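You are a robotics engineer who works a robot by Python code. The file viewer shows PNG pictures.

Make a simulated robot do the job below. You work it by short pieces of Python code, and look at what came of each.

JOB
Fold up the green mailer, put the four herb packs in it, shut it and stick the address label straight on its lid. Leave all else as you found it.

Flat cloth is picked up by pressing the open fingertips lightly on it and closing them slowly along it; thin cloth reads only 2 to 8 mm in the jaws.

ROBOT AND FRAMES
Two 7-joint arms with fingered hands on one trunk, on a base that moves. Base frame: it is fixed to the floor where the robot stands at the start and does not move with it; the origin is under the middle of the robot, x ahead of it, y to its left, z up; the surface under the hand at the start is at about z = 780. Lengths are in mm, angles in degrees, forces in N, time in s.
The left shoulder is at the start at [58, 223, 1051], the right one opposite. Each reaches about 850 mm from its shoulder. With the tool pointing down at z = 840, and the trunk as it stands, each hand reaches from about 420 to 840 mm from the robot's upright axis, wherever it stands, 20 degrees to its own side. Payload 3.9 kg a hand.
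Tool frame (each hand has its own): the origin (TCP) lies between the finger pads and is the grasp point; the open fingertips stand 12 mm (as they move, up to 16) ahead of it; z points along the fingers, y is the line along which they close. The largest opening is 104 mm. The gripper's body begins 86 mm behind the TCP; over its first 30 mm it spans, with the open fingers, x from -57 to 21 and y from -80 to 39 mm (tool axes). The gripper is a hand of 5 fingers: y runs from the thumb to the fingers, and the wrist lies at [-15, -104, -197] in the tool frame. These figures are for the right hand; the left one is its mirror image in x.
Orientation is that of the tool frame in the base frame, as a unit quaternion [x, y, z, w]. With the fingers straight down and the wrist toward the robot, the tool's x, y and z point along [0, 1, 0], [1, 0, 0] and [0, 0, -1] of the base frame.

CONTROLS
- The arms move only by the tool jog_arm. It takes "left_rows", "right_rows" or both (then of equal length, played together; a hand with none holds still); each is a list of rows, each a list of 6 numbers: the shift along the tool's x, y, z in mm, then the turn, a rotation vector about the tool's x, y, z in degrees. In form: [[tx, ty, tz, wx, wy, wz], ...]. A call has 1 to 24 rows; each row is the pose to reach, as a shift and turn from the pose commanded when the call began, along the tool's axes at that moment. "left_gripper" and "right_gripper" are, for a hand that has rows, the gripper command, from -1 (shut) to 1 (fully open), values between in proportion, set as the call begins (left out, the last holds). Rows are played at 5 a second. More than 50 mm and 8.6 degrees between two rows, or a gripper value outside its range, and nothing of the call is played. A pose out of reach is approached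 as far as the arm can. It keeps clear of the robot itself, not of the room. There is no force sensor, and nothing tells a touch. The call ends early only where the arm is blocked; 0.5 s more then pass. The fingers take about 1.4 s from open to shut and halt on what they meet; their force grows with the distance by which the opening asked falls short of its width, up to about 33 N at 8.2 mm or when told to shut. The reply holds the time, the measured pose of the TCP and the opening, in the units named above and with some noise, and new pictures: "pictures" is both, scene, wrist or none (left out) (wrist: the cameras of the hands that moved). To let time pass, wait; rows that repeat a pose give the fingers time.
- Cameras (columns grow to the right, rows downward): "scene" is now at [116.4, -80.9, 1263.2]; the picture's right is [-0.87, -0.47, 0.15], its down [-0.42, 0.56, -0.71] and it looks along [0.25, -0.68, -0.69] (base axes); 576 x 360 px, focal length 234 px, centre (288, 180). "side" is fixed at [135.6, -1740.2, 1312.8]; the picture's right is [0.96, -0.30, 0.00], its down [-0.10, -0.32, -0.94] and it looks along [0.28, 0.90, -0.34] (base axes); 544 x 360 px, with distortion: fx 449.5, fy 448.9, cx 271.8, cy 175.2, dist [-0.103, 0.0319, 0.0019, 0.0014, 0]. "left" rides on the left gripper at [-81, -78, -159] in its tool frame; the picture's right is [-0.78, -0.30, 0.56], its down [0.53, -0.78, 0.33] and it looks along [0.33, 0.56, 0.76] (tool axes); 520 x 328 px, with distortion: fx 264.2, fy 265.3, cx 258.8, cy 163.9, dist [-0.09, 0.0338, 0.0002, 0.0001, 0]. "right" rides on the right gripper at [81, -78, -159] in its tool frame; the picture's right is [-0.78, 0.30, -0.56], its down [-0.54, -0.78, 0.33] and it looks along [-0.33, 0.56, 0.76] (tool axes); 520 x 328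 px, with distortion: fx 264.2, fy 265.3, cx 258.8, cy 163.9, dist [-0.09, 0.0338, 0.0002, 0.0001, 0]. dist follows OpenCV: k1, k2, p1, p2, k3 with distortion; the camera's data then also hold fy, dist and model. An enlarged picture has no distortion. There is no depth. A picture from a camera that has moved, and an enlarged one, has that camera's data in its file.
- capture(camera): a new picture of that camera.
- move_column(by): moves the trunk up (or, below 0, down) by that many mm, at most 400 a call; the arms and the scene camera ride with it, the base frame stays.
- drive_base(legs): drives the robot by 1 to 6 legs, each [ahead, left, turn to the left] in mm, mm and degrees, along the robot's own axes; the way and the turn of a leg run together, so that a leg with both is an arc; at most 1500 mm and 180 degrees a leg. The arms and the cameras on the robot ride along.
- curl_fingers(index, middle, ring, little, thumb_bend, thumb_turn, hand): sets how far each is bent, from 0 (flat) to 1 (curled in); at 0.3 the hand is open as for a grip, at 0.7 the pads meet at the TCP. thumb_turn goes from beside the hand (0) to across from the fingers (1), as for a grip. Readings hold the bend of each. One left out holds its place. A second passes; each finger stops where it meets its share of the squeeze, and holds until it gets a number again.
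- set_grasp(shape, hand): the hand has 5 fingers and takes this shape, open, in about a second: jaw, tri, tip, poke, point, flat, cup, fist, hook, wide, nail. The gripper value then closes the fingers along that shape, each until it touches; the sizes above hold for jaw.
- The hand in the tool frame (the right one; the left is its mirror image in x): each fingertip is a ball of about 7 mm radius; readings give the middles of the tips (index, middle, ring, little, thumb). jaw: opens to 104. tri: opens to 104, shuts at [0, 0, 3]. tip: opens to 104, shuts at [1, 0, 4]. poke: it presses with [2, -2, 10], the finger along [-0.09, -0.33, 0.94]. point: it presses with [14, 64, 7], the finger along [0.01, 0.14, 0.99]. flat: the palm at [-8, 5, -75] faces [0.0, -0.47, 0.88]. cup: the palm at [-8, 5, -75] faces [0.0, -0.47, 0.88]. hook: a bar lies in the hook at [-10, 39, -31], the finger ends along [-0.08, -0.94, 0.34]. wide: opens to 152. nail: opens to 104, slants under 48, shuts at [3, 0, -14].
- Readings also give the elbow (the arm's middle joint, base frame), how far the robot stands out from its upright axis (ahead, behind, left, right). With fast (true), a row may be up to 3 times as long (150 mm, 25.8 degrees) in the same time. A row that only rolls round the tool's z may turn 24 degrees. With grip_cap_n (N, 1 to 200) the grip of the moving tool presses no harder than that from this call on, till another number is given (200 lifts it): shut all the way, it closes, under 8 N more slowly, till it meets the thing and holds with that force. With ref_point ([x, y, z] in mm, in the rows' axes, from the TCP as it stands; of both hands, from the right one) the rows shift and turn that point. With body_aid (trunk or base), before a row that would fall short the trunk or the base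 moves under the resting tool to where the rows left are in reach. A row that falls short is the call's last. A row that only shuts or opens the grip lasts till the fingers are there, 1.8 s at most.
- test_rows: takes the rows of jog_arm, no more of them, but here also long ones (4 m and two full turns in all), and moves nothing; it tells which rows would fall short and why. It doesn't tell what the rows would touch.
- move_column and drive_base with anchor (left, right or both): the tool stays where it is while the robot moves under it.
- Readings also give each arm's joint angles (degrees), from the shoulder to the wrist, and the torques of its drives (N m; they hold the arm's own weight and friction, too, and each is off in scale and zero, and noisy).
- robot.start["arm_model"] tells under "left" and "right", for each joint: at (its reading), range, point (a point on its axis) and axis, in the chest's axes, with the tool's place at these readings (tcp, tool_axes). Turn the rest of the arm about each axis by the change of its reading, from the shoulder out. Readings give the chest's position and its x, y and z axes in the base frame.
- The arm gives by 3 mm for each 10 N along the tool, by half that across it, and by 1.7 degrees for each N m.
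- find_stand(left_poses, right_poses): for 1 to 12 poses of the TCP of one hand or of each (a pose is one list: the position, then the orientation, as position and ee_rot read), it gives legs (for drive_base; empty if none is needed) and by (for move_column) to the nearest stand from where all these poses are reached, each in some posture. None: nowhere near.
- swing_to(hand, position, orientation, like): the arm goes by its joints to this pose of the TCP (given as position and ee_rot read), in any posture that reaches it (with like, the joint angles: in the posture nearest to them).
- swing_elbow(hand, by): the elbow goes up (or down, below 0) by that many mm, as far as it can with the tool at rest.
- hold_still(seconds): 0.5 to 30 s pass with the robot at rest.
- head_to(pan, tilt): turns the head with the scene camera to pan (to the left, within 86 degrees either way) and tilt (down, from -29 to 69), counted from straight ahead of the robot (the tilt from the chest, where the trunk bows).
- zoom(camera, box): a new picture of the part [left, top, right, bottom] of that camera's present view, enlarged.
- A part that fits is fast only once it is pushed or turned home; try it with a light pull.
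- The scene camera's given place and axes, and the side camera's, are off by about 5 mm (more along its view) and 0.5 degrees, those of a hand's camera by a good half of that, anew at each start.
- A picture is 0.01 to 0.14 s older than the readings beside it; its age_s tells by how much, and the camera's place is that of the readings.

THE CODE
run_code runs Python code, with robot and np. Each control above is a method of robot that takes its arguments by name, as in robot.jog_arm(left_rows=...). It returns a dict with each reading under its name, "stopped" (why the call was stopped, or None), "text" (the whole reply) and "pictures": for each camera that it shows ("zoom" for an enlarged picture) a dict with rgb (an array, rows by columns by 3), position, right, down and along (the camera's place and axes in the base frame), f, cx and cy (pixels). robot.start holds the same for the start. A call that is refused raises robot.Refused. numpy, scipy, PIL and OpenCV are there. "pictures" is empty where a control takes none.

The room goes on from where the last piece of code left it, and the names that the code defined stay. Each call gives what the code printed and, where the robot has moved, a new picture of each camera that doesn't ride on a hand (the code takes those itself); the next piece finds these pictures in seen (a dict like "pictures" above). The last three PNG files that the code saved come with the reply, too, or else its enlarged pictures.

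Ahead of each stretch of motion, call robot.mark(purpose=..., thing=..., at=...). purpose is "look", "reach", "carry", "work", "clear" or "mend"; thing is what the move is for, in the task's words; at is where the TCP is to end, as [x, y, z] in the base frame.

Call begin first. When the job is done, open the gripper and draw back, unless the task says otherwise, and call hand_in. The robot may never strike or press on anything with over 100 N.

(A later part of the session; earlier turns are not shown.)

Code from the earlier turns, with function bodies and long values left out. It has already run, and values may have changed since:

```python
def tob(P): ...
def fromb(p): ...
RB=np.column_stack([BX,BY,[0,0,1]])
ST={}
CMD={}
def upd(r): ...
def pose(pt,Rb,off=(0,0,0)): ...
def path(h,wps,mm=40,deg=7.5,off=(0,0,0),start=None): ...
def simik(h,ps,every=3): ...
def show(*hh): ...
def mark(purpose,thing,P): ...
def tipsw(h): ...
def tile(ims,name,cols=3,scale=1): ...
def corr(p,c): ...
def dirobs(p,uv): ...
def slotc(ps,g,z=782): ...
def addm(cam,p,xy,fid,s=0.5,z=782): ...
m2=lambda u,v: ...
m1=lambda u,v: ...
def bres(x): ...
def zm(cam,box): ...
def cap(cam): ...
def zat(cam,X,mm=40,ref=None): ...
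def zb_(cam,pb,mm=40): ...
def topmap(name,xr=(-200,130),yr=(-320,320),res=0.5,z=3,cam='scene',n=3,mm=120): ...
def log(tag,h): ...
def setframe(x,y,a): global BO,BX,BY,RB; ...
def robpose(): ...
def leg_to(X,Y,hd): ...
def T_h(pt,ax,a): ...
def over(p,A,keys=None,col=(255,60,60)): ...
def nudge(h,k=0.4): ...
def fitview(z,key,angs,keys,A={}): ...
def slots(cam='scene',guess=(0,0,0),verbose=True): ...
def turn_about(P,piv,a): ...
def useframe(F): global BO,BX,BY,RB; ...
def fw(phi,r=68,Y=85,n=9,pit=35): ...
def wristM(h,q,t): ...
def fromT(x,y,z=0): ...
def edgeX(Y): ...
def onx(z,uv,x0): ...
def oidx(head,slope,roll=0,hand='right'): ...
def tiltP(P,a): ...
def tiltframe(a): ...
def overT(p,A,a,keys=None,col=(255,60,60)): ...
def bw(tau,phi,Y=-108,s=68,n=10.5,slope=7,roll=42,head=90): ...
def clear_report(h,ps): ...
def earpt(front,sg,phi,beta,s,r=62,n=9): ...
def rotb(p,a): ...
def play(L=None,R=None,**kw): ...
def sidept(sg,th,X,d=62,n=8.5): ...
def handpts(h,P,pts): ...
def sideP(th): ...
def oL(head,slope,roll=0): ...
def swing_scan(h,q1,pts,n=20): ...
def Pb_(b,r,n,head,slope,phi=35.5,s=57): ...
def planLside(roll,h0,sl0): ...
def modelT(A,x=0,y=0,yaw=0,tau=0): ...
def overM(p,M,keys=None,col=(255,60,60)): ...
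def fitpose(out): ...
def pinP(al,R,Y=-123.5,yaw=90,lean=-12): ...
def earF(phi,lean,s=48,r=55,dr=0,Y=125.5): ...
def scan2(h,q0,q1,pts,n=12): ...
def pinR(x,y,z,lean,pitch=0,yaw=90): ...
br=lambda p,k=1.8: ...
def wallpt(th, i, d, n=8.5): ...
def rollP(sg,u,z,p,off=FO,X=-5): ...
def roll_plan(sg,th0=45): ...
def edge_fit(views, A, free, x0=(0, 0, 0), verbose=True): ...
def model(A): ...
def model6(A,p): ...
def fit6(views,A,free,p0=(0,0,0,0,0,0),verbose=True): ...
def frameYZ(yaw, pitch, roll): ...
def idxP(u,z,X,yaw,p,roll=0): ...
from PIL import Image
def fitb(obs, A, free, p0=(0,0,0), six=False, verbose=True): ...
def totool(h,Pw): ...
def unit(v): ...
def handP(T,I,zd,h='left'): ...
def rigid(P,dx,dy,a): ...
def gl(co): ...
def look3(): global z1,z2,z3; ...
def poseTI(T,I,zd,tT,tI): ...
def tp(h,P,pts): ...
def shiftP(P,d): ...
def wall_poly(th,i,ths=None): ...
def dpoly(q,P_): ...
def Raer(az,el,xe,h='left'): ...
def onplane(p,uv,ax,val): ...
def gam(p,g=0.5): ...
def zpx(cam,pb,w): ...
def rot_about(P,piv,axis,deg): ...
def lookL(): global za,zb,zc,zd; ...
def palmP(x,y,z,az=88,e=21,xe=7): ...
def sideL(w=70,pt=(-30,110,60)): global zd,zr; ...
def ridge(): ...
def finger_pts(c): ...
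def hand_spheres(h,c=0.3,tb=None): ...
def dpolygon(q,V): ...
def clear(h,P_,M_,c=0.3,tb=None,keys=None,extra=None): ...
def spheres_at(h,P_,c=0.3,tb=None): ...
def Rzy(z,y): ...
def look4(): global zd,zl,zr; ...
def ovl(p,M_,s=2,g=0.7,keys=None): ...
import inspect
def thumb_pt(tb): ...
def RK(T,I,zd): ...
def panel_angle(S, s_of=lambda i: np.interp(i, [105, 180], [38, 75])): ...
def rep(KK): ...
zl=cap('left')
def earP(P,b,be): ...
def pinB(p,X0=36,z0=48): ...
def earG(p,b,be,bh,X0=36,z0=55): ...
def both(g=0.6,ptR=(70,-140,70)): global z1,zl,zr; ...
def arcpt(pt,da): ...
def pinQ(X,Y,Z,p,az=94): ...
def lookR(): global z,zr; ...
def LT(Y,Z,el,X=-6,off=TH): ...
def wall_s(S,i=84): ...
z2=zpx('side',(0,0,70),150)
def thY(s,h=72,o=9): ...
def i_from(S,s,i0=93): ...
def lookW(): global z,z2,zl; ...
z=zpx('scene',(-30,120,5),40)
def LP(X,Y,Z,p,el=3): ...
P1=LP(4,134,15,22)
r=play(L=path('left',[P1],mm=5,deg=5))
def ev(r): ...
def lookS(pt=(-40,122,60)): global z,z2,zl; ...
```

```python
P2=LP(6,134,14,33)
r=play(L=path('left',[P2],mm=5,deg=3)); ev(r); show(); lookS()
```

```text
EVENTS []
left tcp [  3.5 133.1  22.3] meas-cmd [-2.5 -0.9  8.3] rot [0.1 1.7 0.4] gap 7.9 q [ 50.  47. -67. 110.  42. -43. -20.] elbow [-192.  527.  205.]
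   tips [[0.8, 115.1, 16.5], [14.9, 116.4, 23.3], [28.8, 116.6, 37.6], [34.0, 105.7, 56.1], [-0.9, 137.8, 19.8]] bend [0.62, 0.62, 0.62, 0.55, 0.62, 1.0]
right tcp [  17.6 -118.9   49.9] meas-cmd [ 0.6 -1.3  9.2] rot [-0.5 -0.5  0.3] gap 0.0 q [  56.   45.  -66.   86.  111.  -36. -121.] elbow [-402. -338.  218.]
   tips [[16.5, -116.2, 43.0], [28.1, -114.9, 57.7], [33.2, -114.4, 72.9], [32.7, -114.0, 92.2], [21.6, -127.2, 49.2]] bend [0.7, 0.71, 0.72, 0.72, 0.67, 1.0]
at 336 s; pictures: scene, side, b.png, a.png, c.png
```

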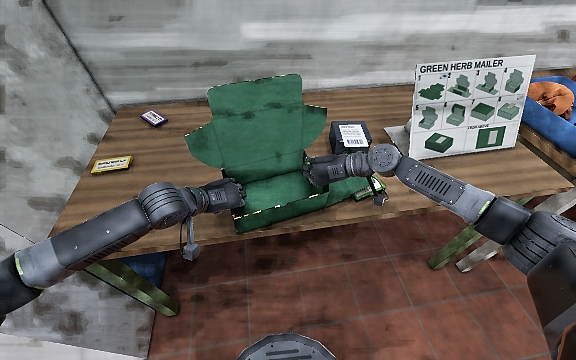

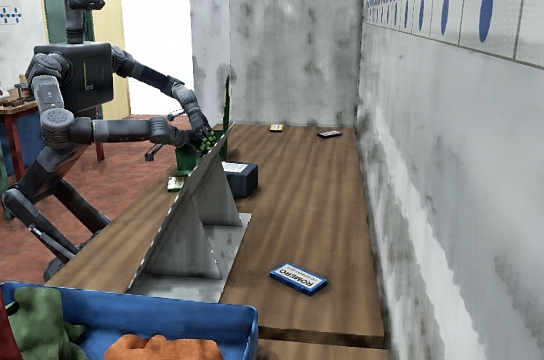

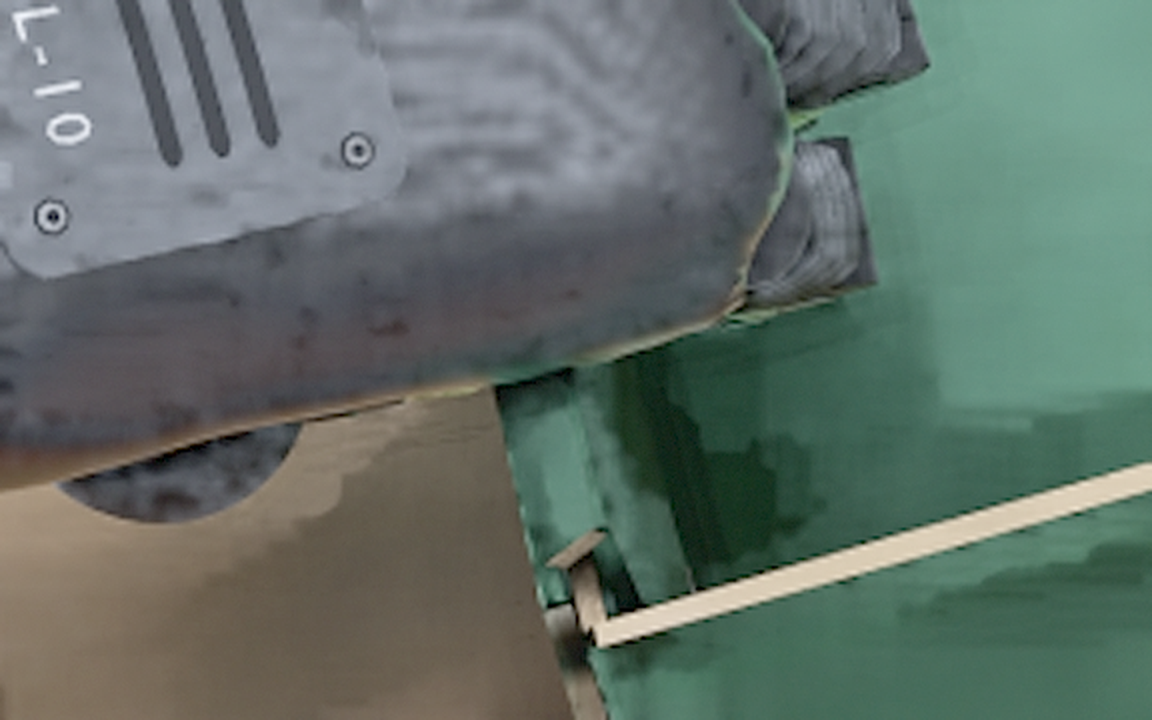

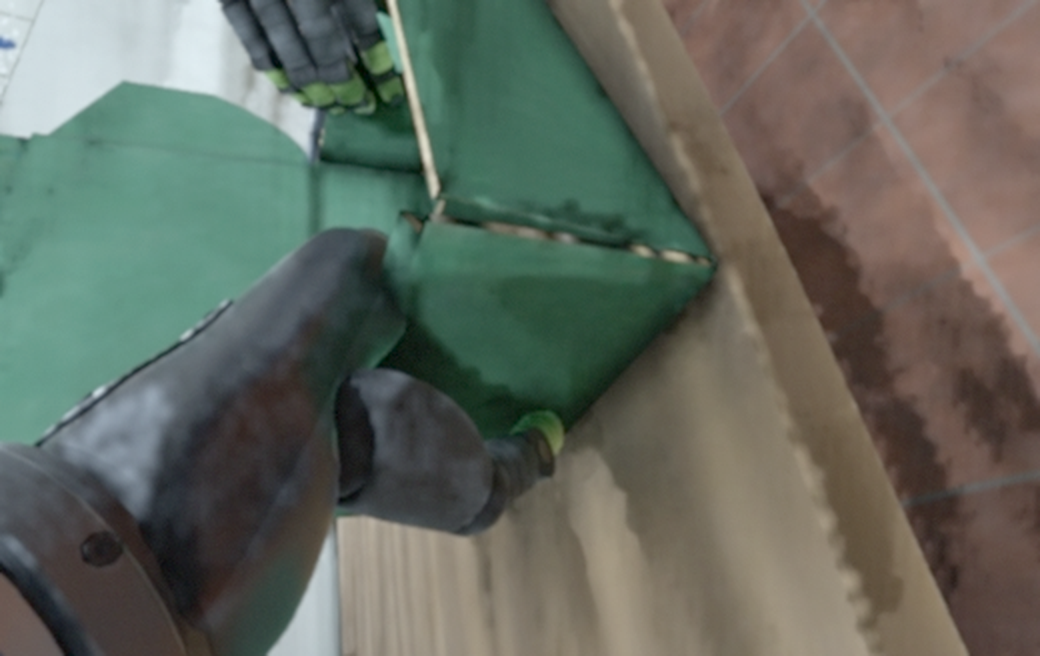

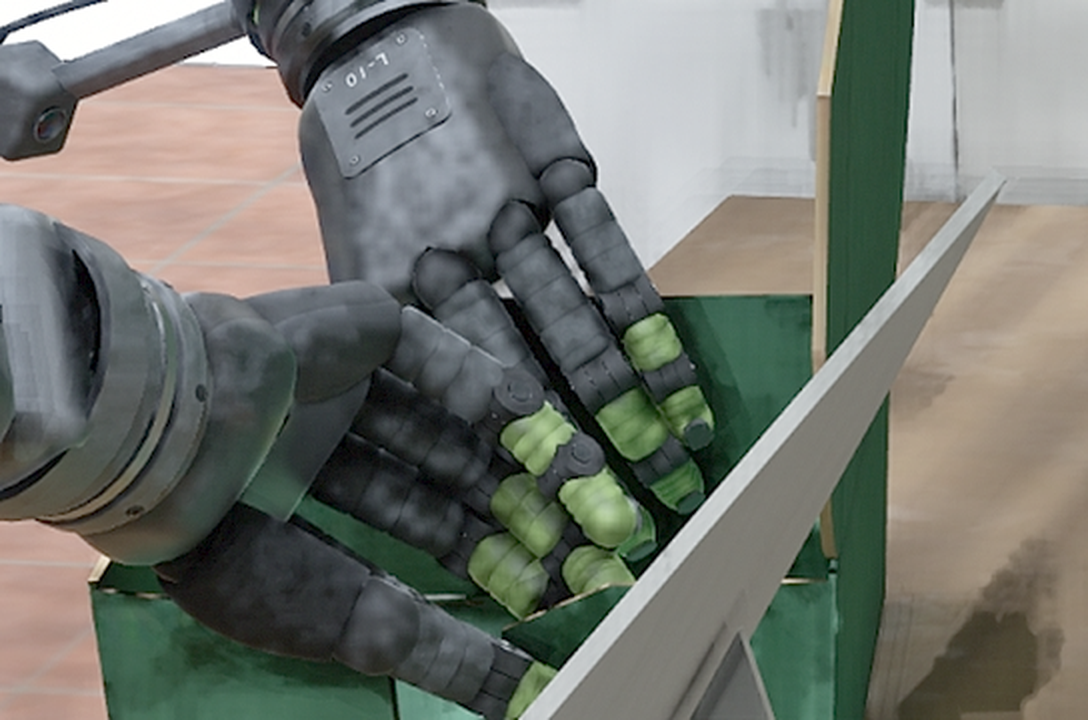

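```python
P3=LP(6,130,9,35,5)
r=play(L=path('left',[P3],mm=2.5,deg=3)); ev(r); show(); lookS()
```

```text
EVENTS []
left tcp [  5.2 129.   22.6] meas-cmd [-0.8 -1.  13.6] rot [0.3 2.3 0.4] gap 6.9 q [ 49.  47. -66. 111.  39. -41. -18.] elbow [-198.  529.  196.]
   tips [[1.7, 114.6, 16.7], [15.7, 114.6, 25.9], [30.3, 114.8, 39.1], [34.8, 102.8, 58.1], [1.5, 136.2, 18.9]] bend [0.65, 0.64, 0.64, 0.55, 0.62, 1.0]
right tcp [  17.6 -118.8   49.9] meas-cmd [ 0.6 -1.2  9.2] rot [-0.5 -0.5  0.3] gap 0.0 q [  56.   45.  -66.   86.  111.  -36. -121.] elbow [-402. -338.  218.]
   tips [[16.5, -116.1, 43.0], [28.1, -114.8, 57.7], [33.2, -114.3, 72.9], [32.7, -113.9, 92.2], [21.6, -127.1, 49.2]] bend [0.7, 0.71, 0.72, 0.72, 0.67, 1.0]
at 337 s; pictures: scene, side, b.png, a.png, c.png
```

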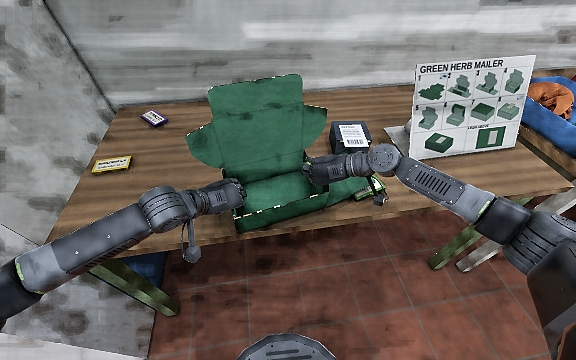

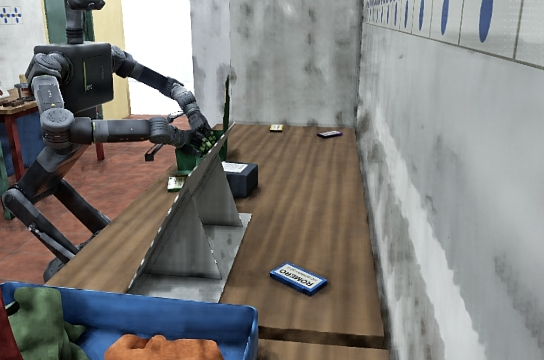

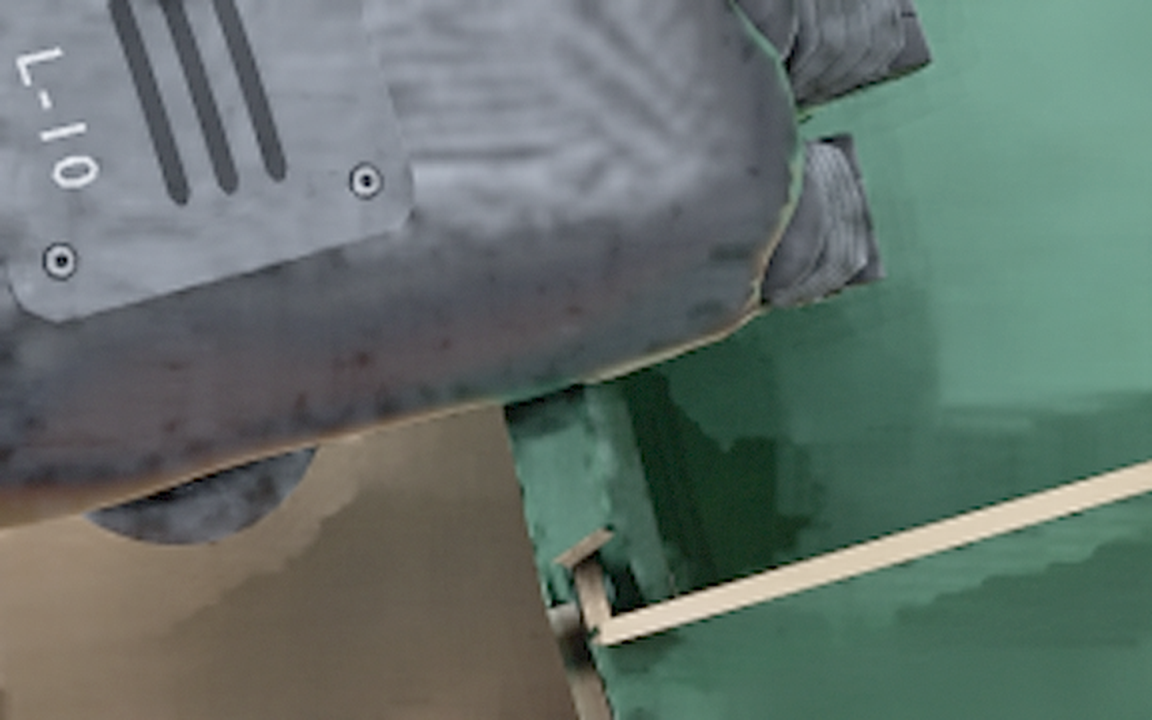

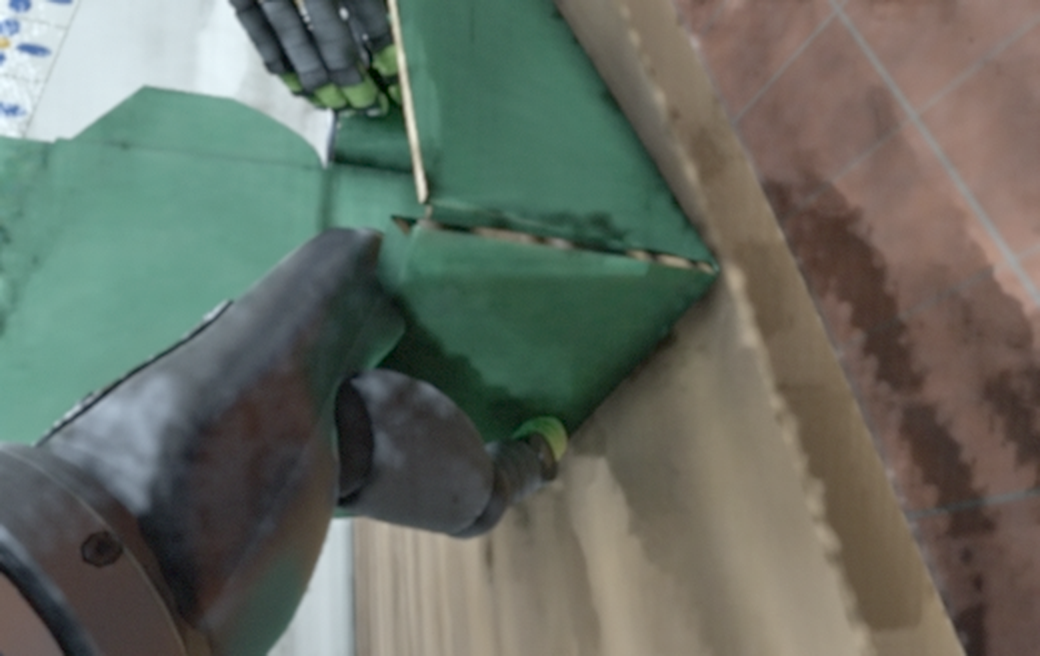

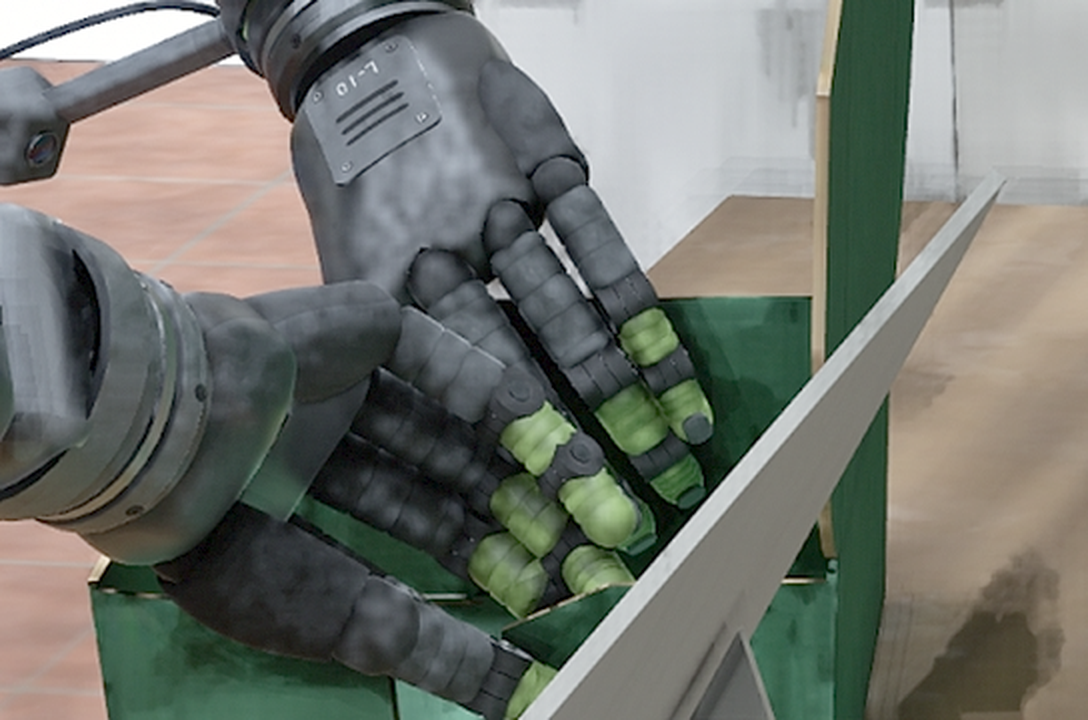

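```python
za=zpx('left',(-81,124,80),60); Image.fromarray(gam(za,0.55)).resize((1040,656),Image.LANCZOS).save('a.png')
zb=zpx('scene',(-72,122,75),24); Image.fromarray(gam(zb,0.4)).resize((1152,720),Image.LANCZOS).save('b.png')
zc=zpx('side',(60,122,60),36); Image.fromarray(gam(zc,0.4)).resize((1088,720),Image.LANCZOS).save('c.png')
print(ST['left_joint torques'])
```

```text
[1.58, 3.57, -4.0, -0.93, 0.25, -1.36, -0.87]
at 337 s; pictures: a.png, b.png, c.png
```

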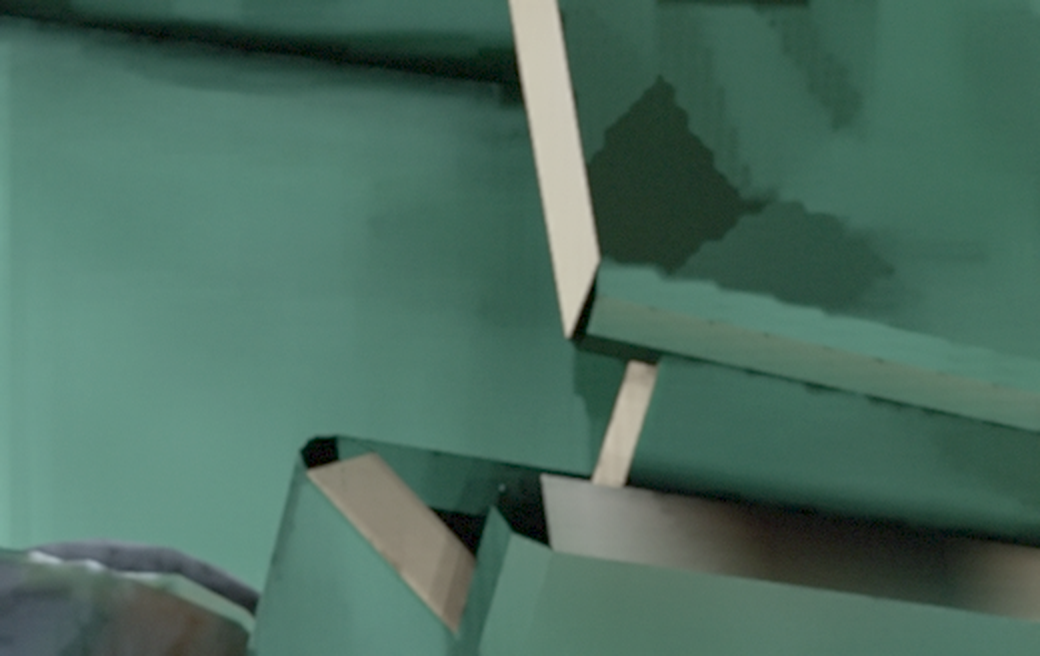

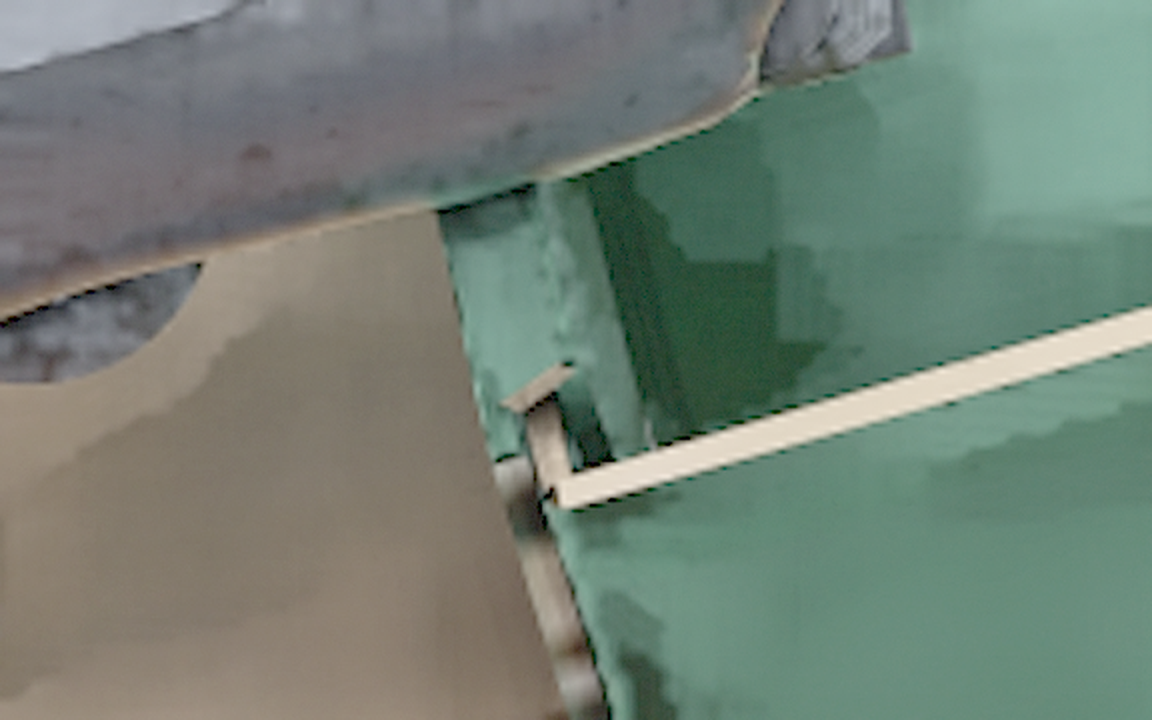

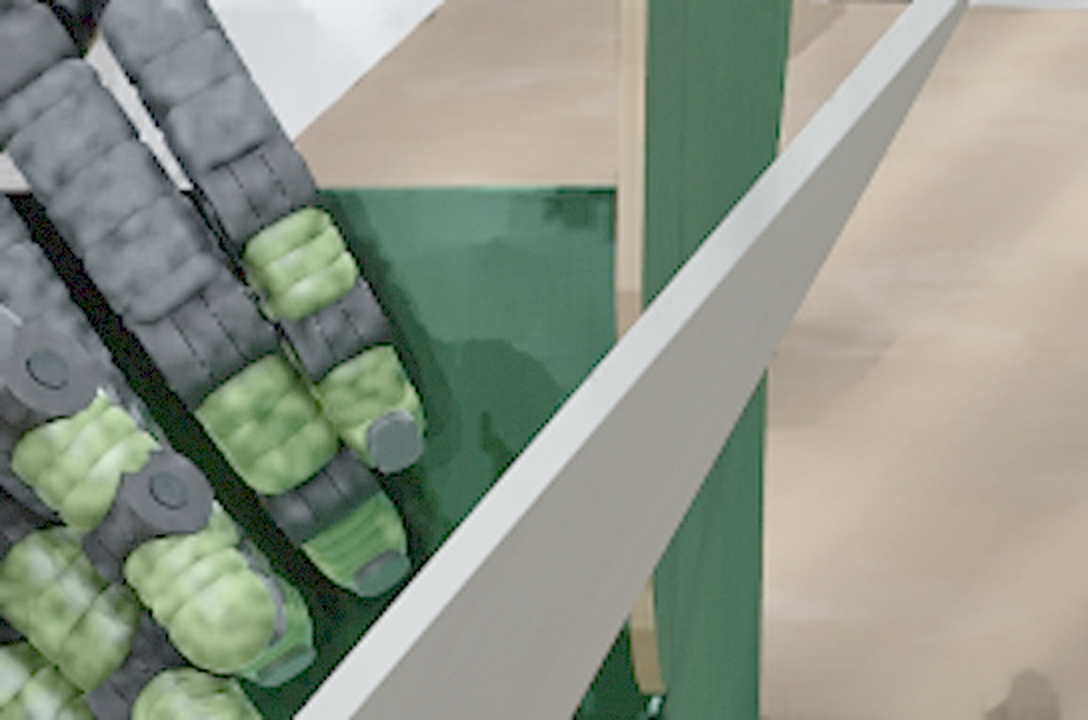

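```python
P4=LP(6,128,4,36,7)
r=play(L=path('left',[P4],mm=2.5,deg=3)); ev(r); show(); print(ST['left_joint torques'])
def lookC():
    global za,zb
    za=zpx('left',(-81,124,80),60); Image.fromarray(gam(za,0.55)).resize((1040,656),Image.LANCZOS).save('a.png')
    zb=zpx('scene',(-72,122,75),24); Image.fromarray(gam(zb,0.4)).resize((1152,720),Image.LANCZOS).save('b.png')
lookC()
```

```text
EVENTS []
left tcp [  4.8 128.7  21.5] meas-cmd [-1.2  0.7 17.5] rot [0.6 2.7 0.7] gap 7.7 q [ 47.  47. -65. 111.  37. -39. -17.] elbow [-203.  532.  195.]
   tips [[0.6, 115.5, 16.5], [15.1, 115.9, 26.6], [28.7, 118.2, 37.8], [34.3, 103.8, 58.0], [2.7, 137.4, 17.7]] bend [0.66, 0.66, 0.65, 0.55, 0.63, 1.0]
right tcp [  16.8 -118.1   51.1] meas-cmd [-0.2 -0.5 10.4] rot [-0.5 -0.5  0.3] gap 0.0 q [  56.   45.  -66.   86.  111.  -36. -121.] elbow [-402. -338.  218.]
   tips [[15.7, -115.4, 44.2], [27.3, -114.1, 58.9], [31.8, -114.9, 74.4], [31.9, -113.1, 93.4], [19.3, -126.3, 50.0]] bend [0.7, 0.71, 0.72, 0.72, 0.67, 1.0]
[-2.02, 3.26, -5.91, -1.21, 0.49, -1.48, -0.95]
at 338 s; pictures: scene, side, a.png, b.png
```

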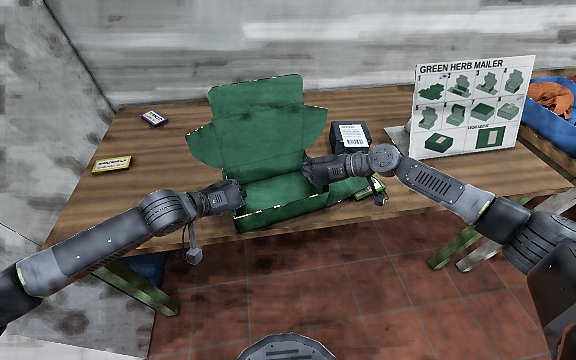

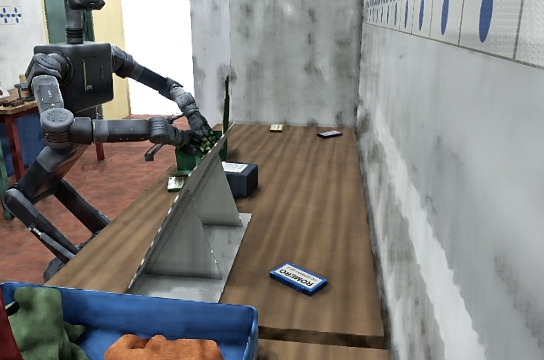

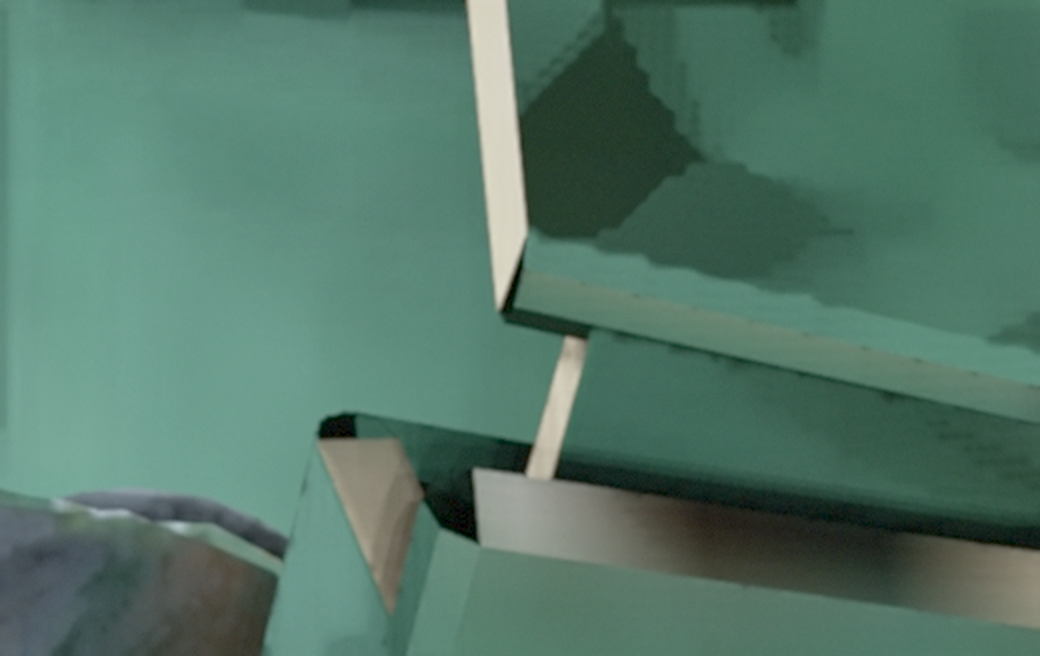

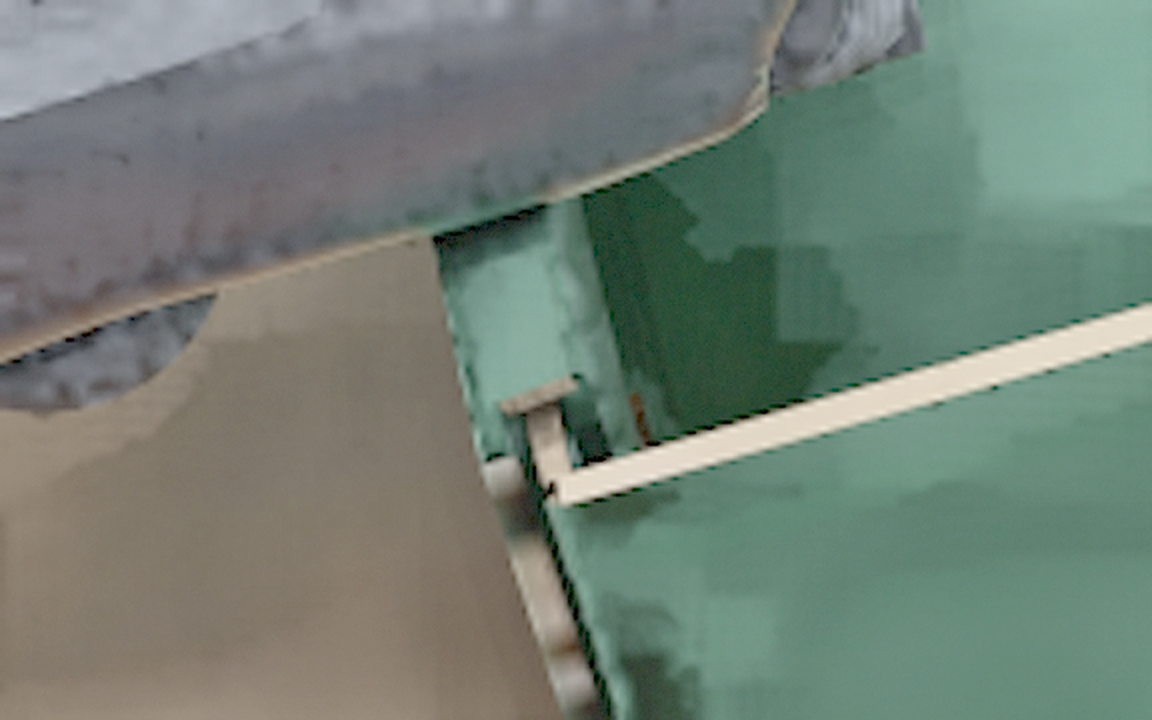

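```python
P5=LP(6,125,1,36.5,8)
r=play(L=path('left',[P5],mm=2.5,deg=3)); ev(r); show(); print(ST['left_joint torques']); lookC()
```

```text
EVENTS []
left tcp [  5.9 126.3  20.7] meas-cmd [-0.1  1.3 19.7] rot [0.3 3.1 0.8] gap 9.3 q [ 46.  47. -65. 111.  36. -38. -16.] elbow [-201.  529.  189.]
   tips [[1.8, 113.0, 16.0], [15.4, 114.8, 25.0], [29.9, 116.0, 39.0], [35.3, 102.4, 58.0], [3.5, 137.2, 14.7]] bend [0.66, 0.67, 0.66, 0.55, 0.63, 1.0]
right tcp [  17.1 -118.2   51.5] meas-cmd [ 0.1 -0.6 10.8] rot [-0.6 -0.4  0.3] gap 0.0 q [  56.   45.  -66.   86.  111.  -36. -121.] elbow [-402. -338.  218.]
   tips [[16.0, -115.5, 44.6], [27.6, -114.2, 59.3], [32.2, -115.0, 74.8], [32.3, -113.3, 93.8], [19.6, -126.4, 50.4]] bend [0.7, 0.71, 0.72, 0.72, 0.67, 1.0]
[-5.01, 1.38, -7.87, -1.39, 0.57, -1.83, -0.95]
at 339 s; pictures: scene, side, a.png, b.png
```

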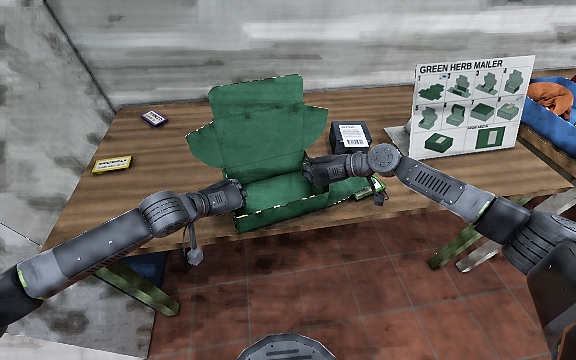

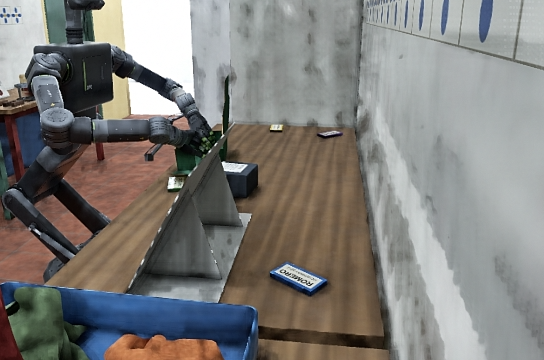

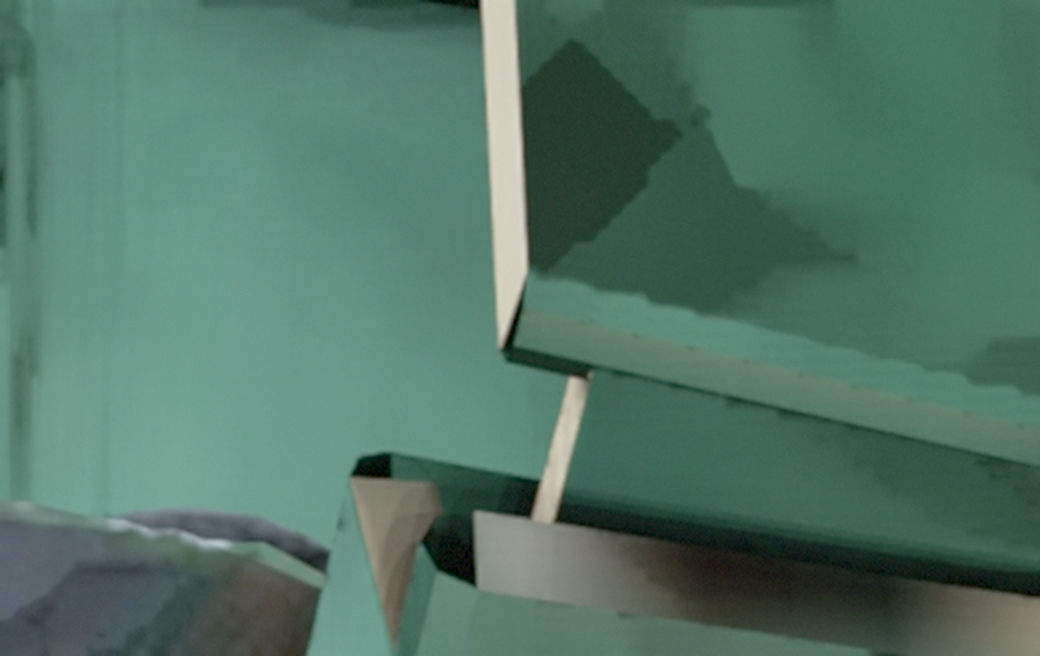

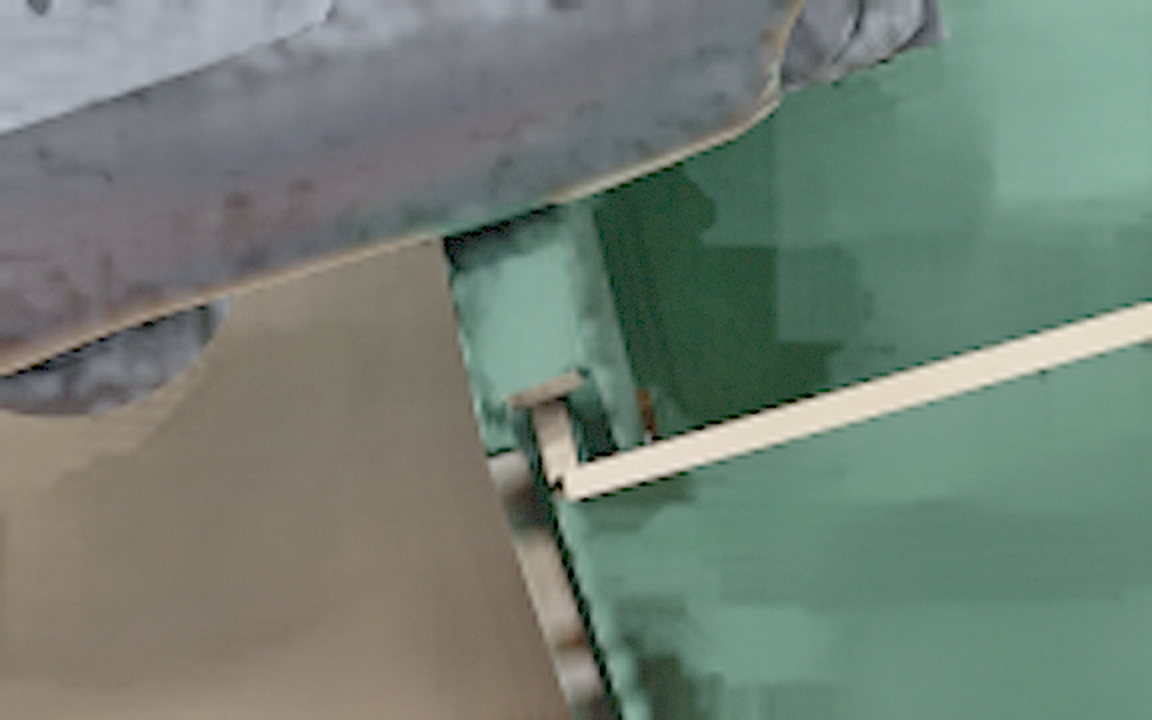

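```python
P6=LP(2,128,45,30,6)
mark('clear','left inner wall of the mailer',P6)
r=play(L=[P5,P5],lg=0.0); ev(r)
r=play(L=path('left',[LP(6,126,22,36,8),P6],mm=8)); ev(r); show(); lookC()
z=zpx('scene',(0,110,40),70); Image.fromarray(gam(z,0.5)).resize((1152,720),Image.LANCZOS).save('c.png')
```

```text
EVENTS []
EVENTS []
left tcp [  1.4 127.5  44.8] meas-cmd [-0.6 -0.5 -0.2] rot [-0.2 -0.2  0.1] gap 51.6 q [ 52.  48. -66. 113.  46. -42. -19.] elbow [-191.  533.  208.]
   tips [[-2.0, 94.2, 41.7], [13.0, 95.2, 50.1], [24.5, 96.3, 61.5], [31.6, 94.9, 80.7], [3.1, 160.8, 39.0]] bend [0.5, 0.5, 0.5, 0.5, 0.5, 1.0]
right tcp [  15.5 -117.3   49.7] meas-cmd [-1.5  0.3  9. ] rot [-0.4 -0.5  0.1] gap 0.0 q [  56.   45.  -66.   87.  111.  -35. -120.] elbow [-401. -335.  216.]
   tips [[14.3, -114.6, 42.8], [25.0, -114.1, 56.0], [30.4, -114.2, 73.0], [30.5, -112.5, 92.1], [17.5, -124.6, 48.3]] bend [0.7, 0.71, 0.72, 0.72, 0.67, 1.0]
at 343 s; pictures: scene, side, a.png, b.png, c.png
```

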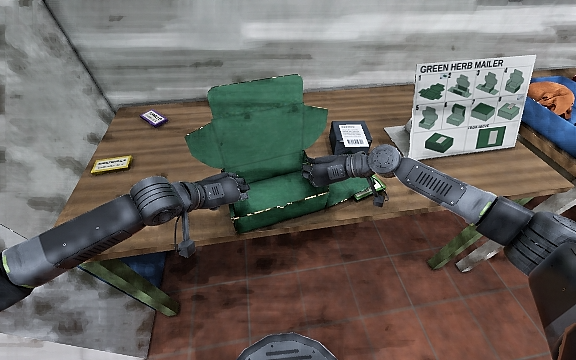

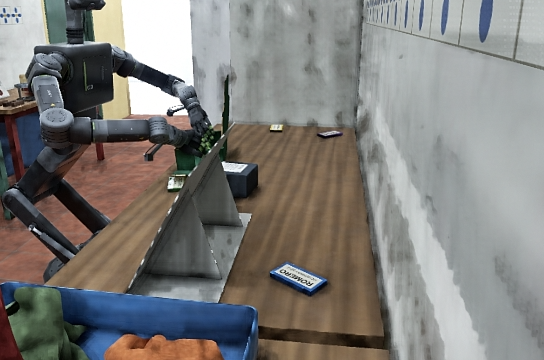

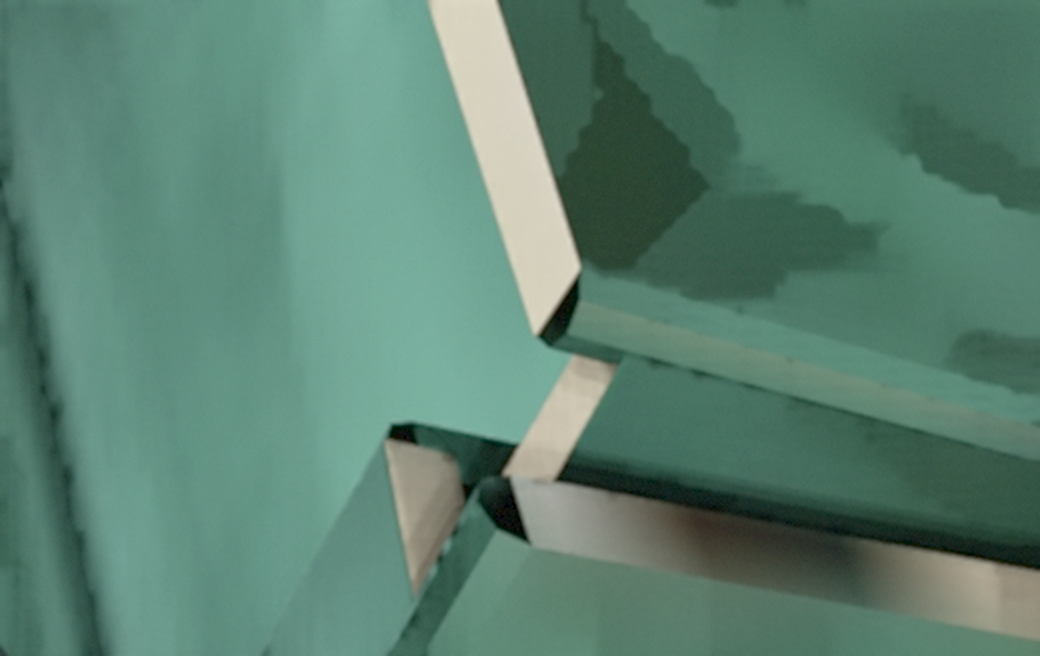

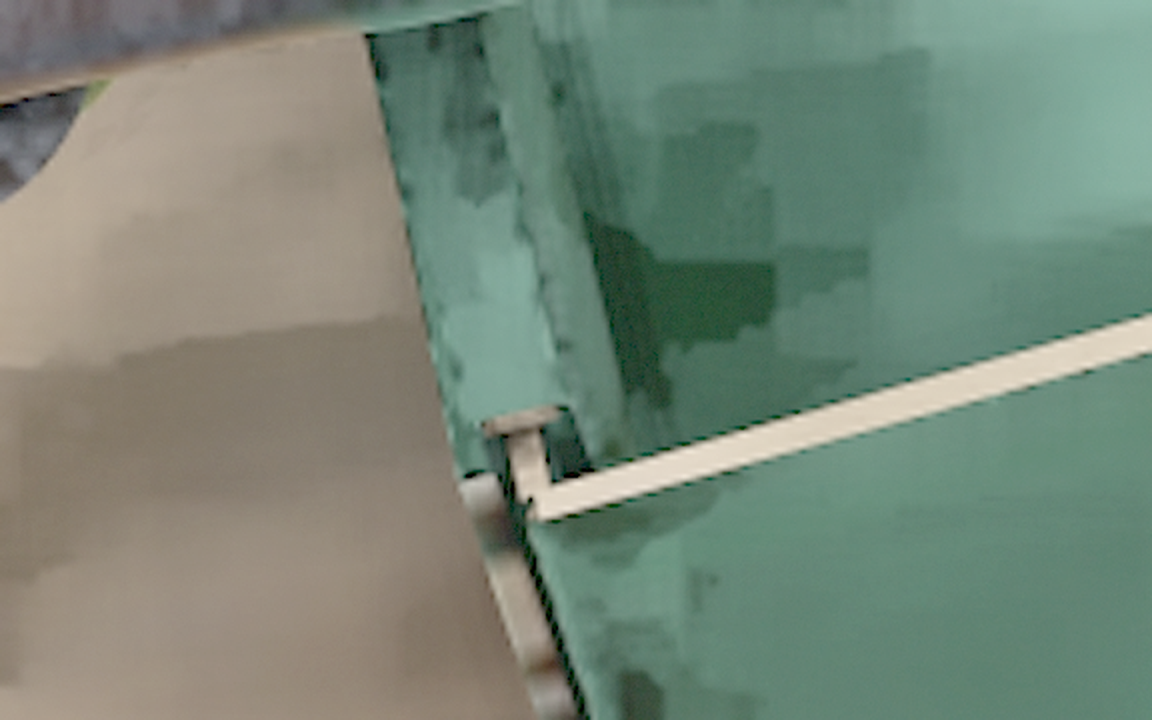

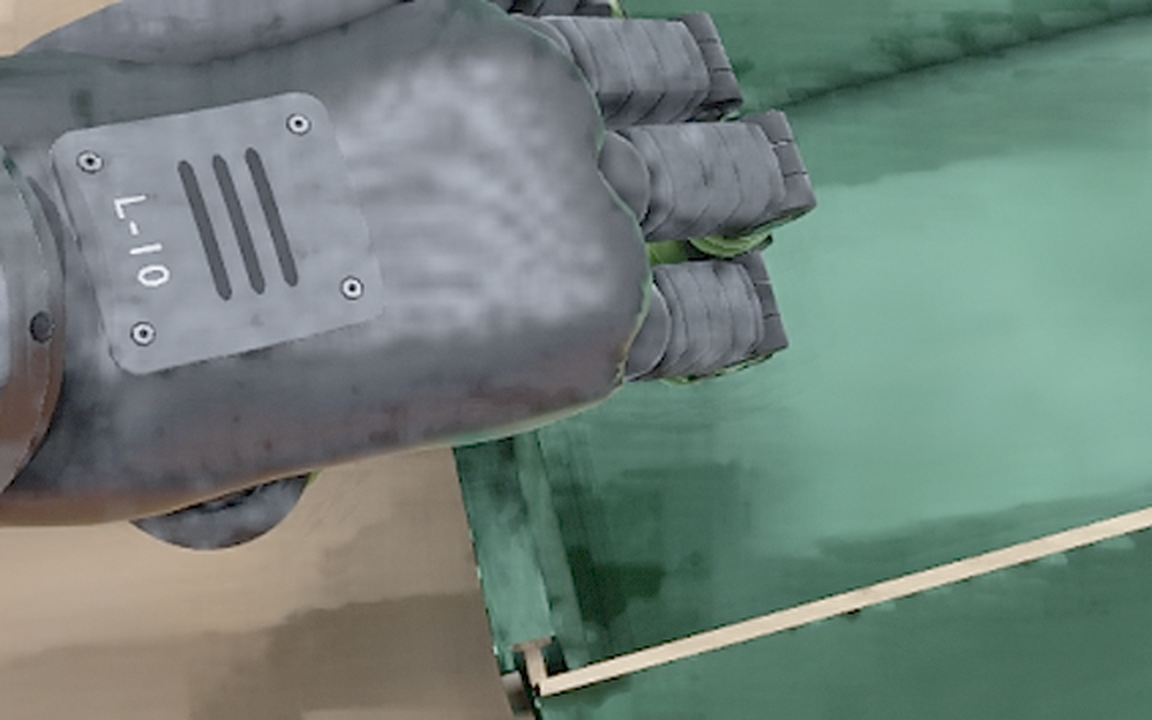

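```python
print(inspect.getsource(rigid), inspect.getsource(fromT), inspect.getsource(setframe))
def toT(w):
    o=fromT(0,0,0); A=np.array([fromT(1,0,0)-o,fromT(0,1,0)-o,fromT(0,0,1)-o]); return A@(np.asarray(w)-o)
def boxT(): c=toT(fromb((0,0,0))); d=toT(fromb((100,0,0)))-c; return c.round(1),round(np.degrees(np.arctan2(d[1],d[0])),1)
print(boxT())
LG=LP(-2,125,46,15,0)
mark('reach','left wall of the mailer',LG)
r=play(L=path('left',[LG],deg=8),lg=-0.45,grip_cap_n=25)
r=play(L=[LG],lg=-1)
Rup=[shiftP(CMD['right'],(0,0,9)),shiftP(CMD['right'],(-3,0,22)),shiftP(CMD['right'],(-10,-5,55)),shiftP(CMD['right'],(-25,-25,85))]
mark('clear','right ears of the mailer',Rup[-1])
r=play(R=[Rup[0],Rup[0]]+Rup[1:],rg=0.0)
show()
z1=zpx('scene',(0,-40,40),250); Image.fromarray(gam(z1,0.65)).resize((1152,720),Image.LANCZOS).save('c.png')
zr=cap('right'); Image.fromarray(gam(zr,0.5)).resize((1040,656),Image.LANCZOS).save('b.png')
z2=zpx('side',(0,0,70),150); Image.fromarray(gam(z2,0.6)).resize((1088,720),Image.LANCZOS).save('a.png')
```

```text
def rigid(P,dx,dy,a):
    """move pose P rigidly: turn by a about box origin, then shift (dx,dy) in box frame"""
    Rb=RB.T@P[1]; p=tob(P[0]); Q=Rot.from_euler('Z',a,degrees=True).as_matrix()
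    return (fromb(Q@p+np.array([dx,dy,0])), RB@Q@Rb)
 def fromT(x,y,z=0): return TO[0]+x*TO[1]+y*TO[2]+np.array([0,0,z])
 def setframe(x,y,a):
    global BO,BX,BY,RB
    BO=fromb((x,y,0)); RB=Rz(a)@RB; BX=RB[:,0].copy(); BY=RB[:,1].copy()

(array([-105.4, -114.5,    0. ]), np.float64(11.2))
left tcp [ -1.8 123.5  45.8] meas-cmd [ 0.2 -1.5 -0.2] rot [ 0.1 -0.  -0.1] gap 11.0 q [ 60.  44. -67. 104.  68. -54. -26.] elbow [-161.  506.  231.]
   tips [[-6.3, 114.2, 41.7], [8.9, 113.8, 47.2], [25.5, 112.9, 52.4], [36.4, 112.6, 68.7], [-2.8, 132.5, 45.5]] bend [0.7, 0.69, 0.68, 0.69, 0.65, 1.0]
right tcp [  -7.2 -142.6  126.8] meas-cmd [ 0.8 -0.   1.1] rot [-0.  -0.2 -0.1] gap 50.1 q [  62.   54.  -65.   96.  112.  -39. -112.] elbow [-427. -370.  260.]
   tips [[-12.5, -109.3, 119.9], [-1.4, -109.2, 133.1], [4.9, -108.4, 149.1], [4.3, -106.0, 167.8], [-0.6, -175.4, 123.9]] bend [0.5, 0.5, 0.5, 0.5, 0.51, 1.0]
at 347 s; pictures: scene, side, c.png, b.png, a.png
```

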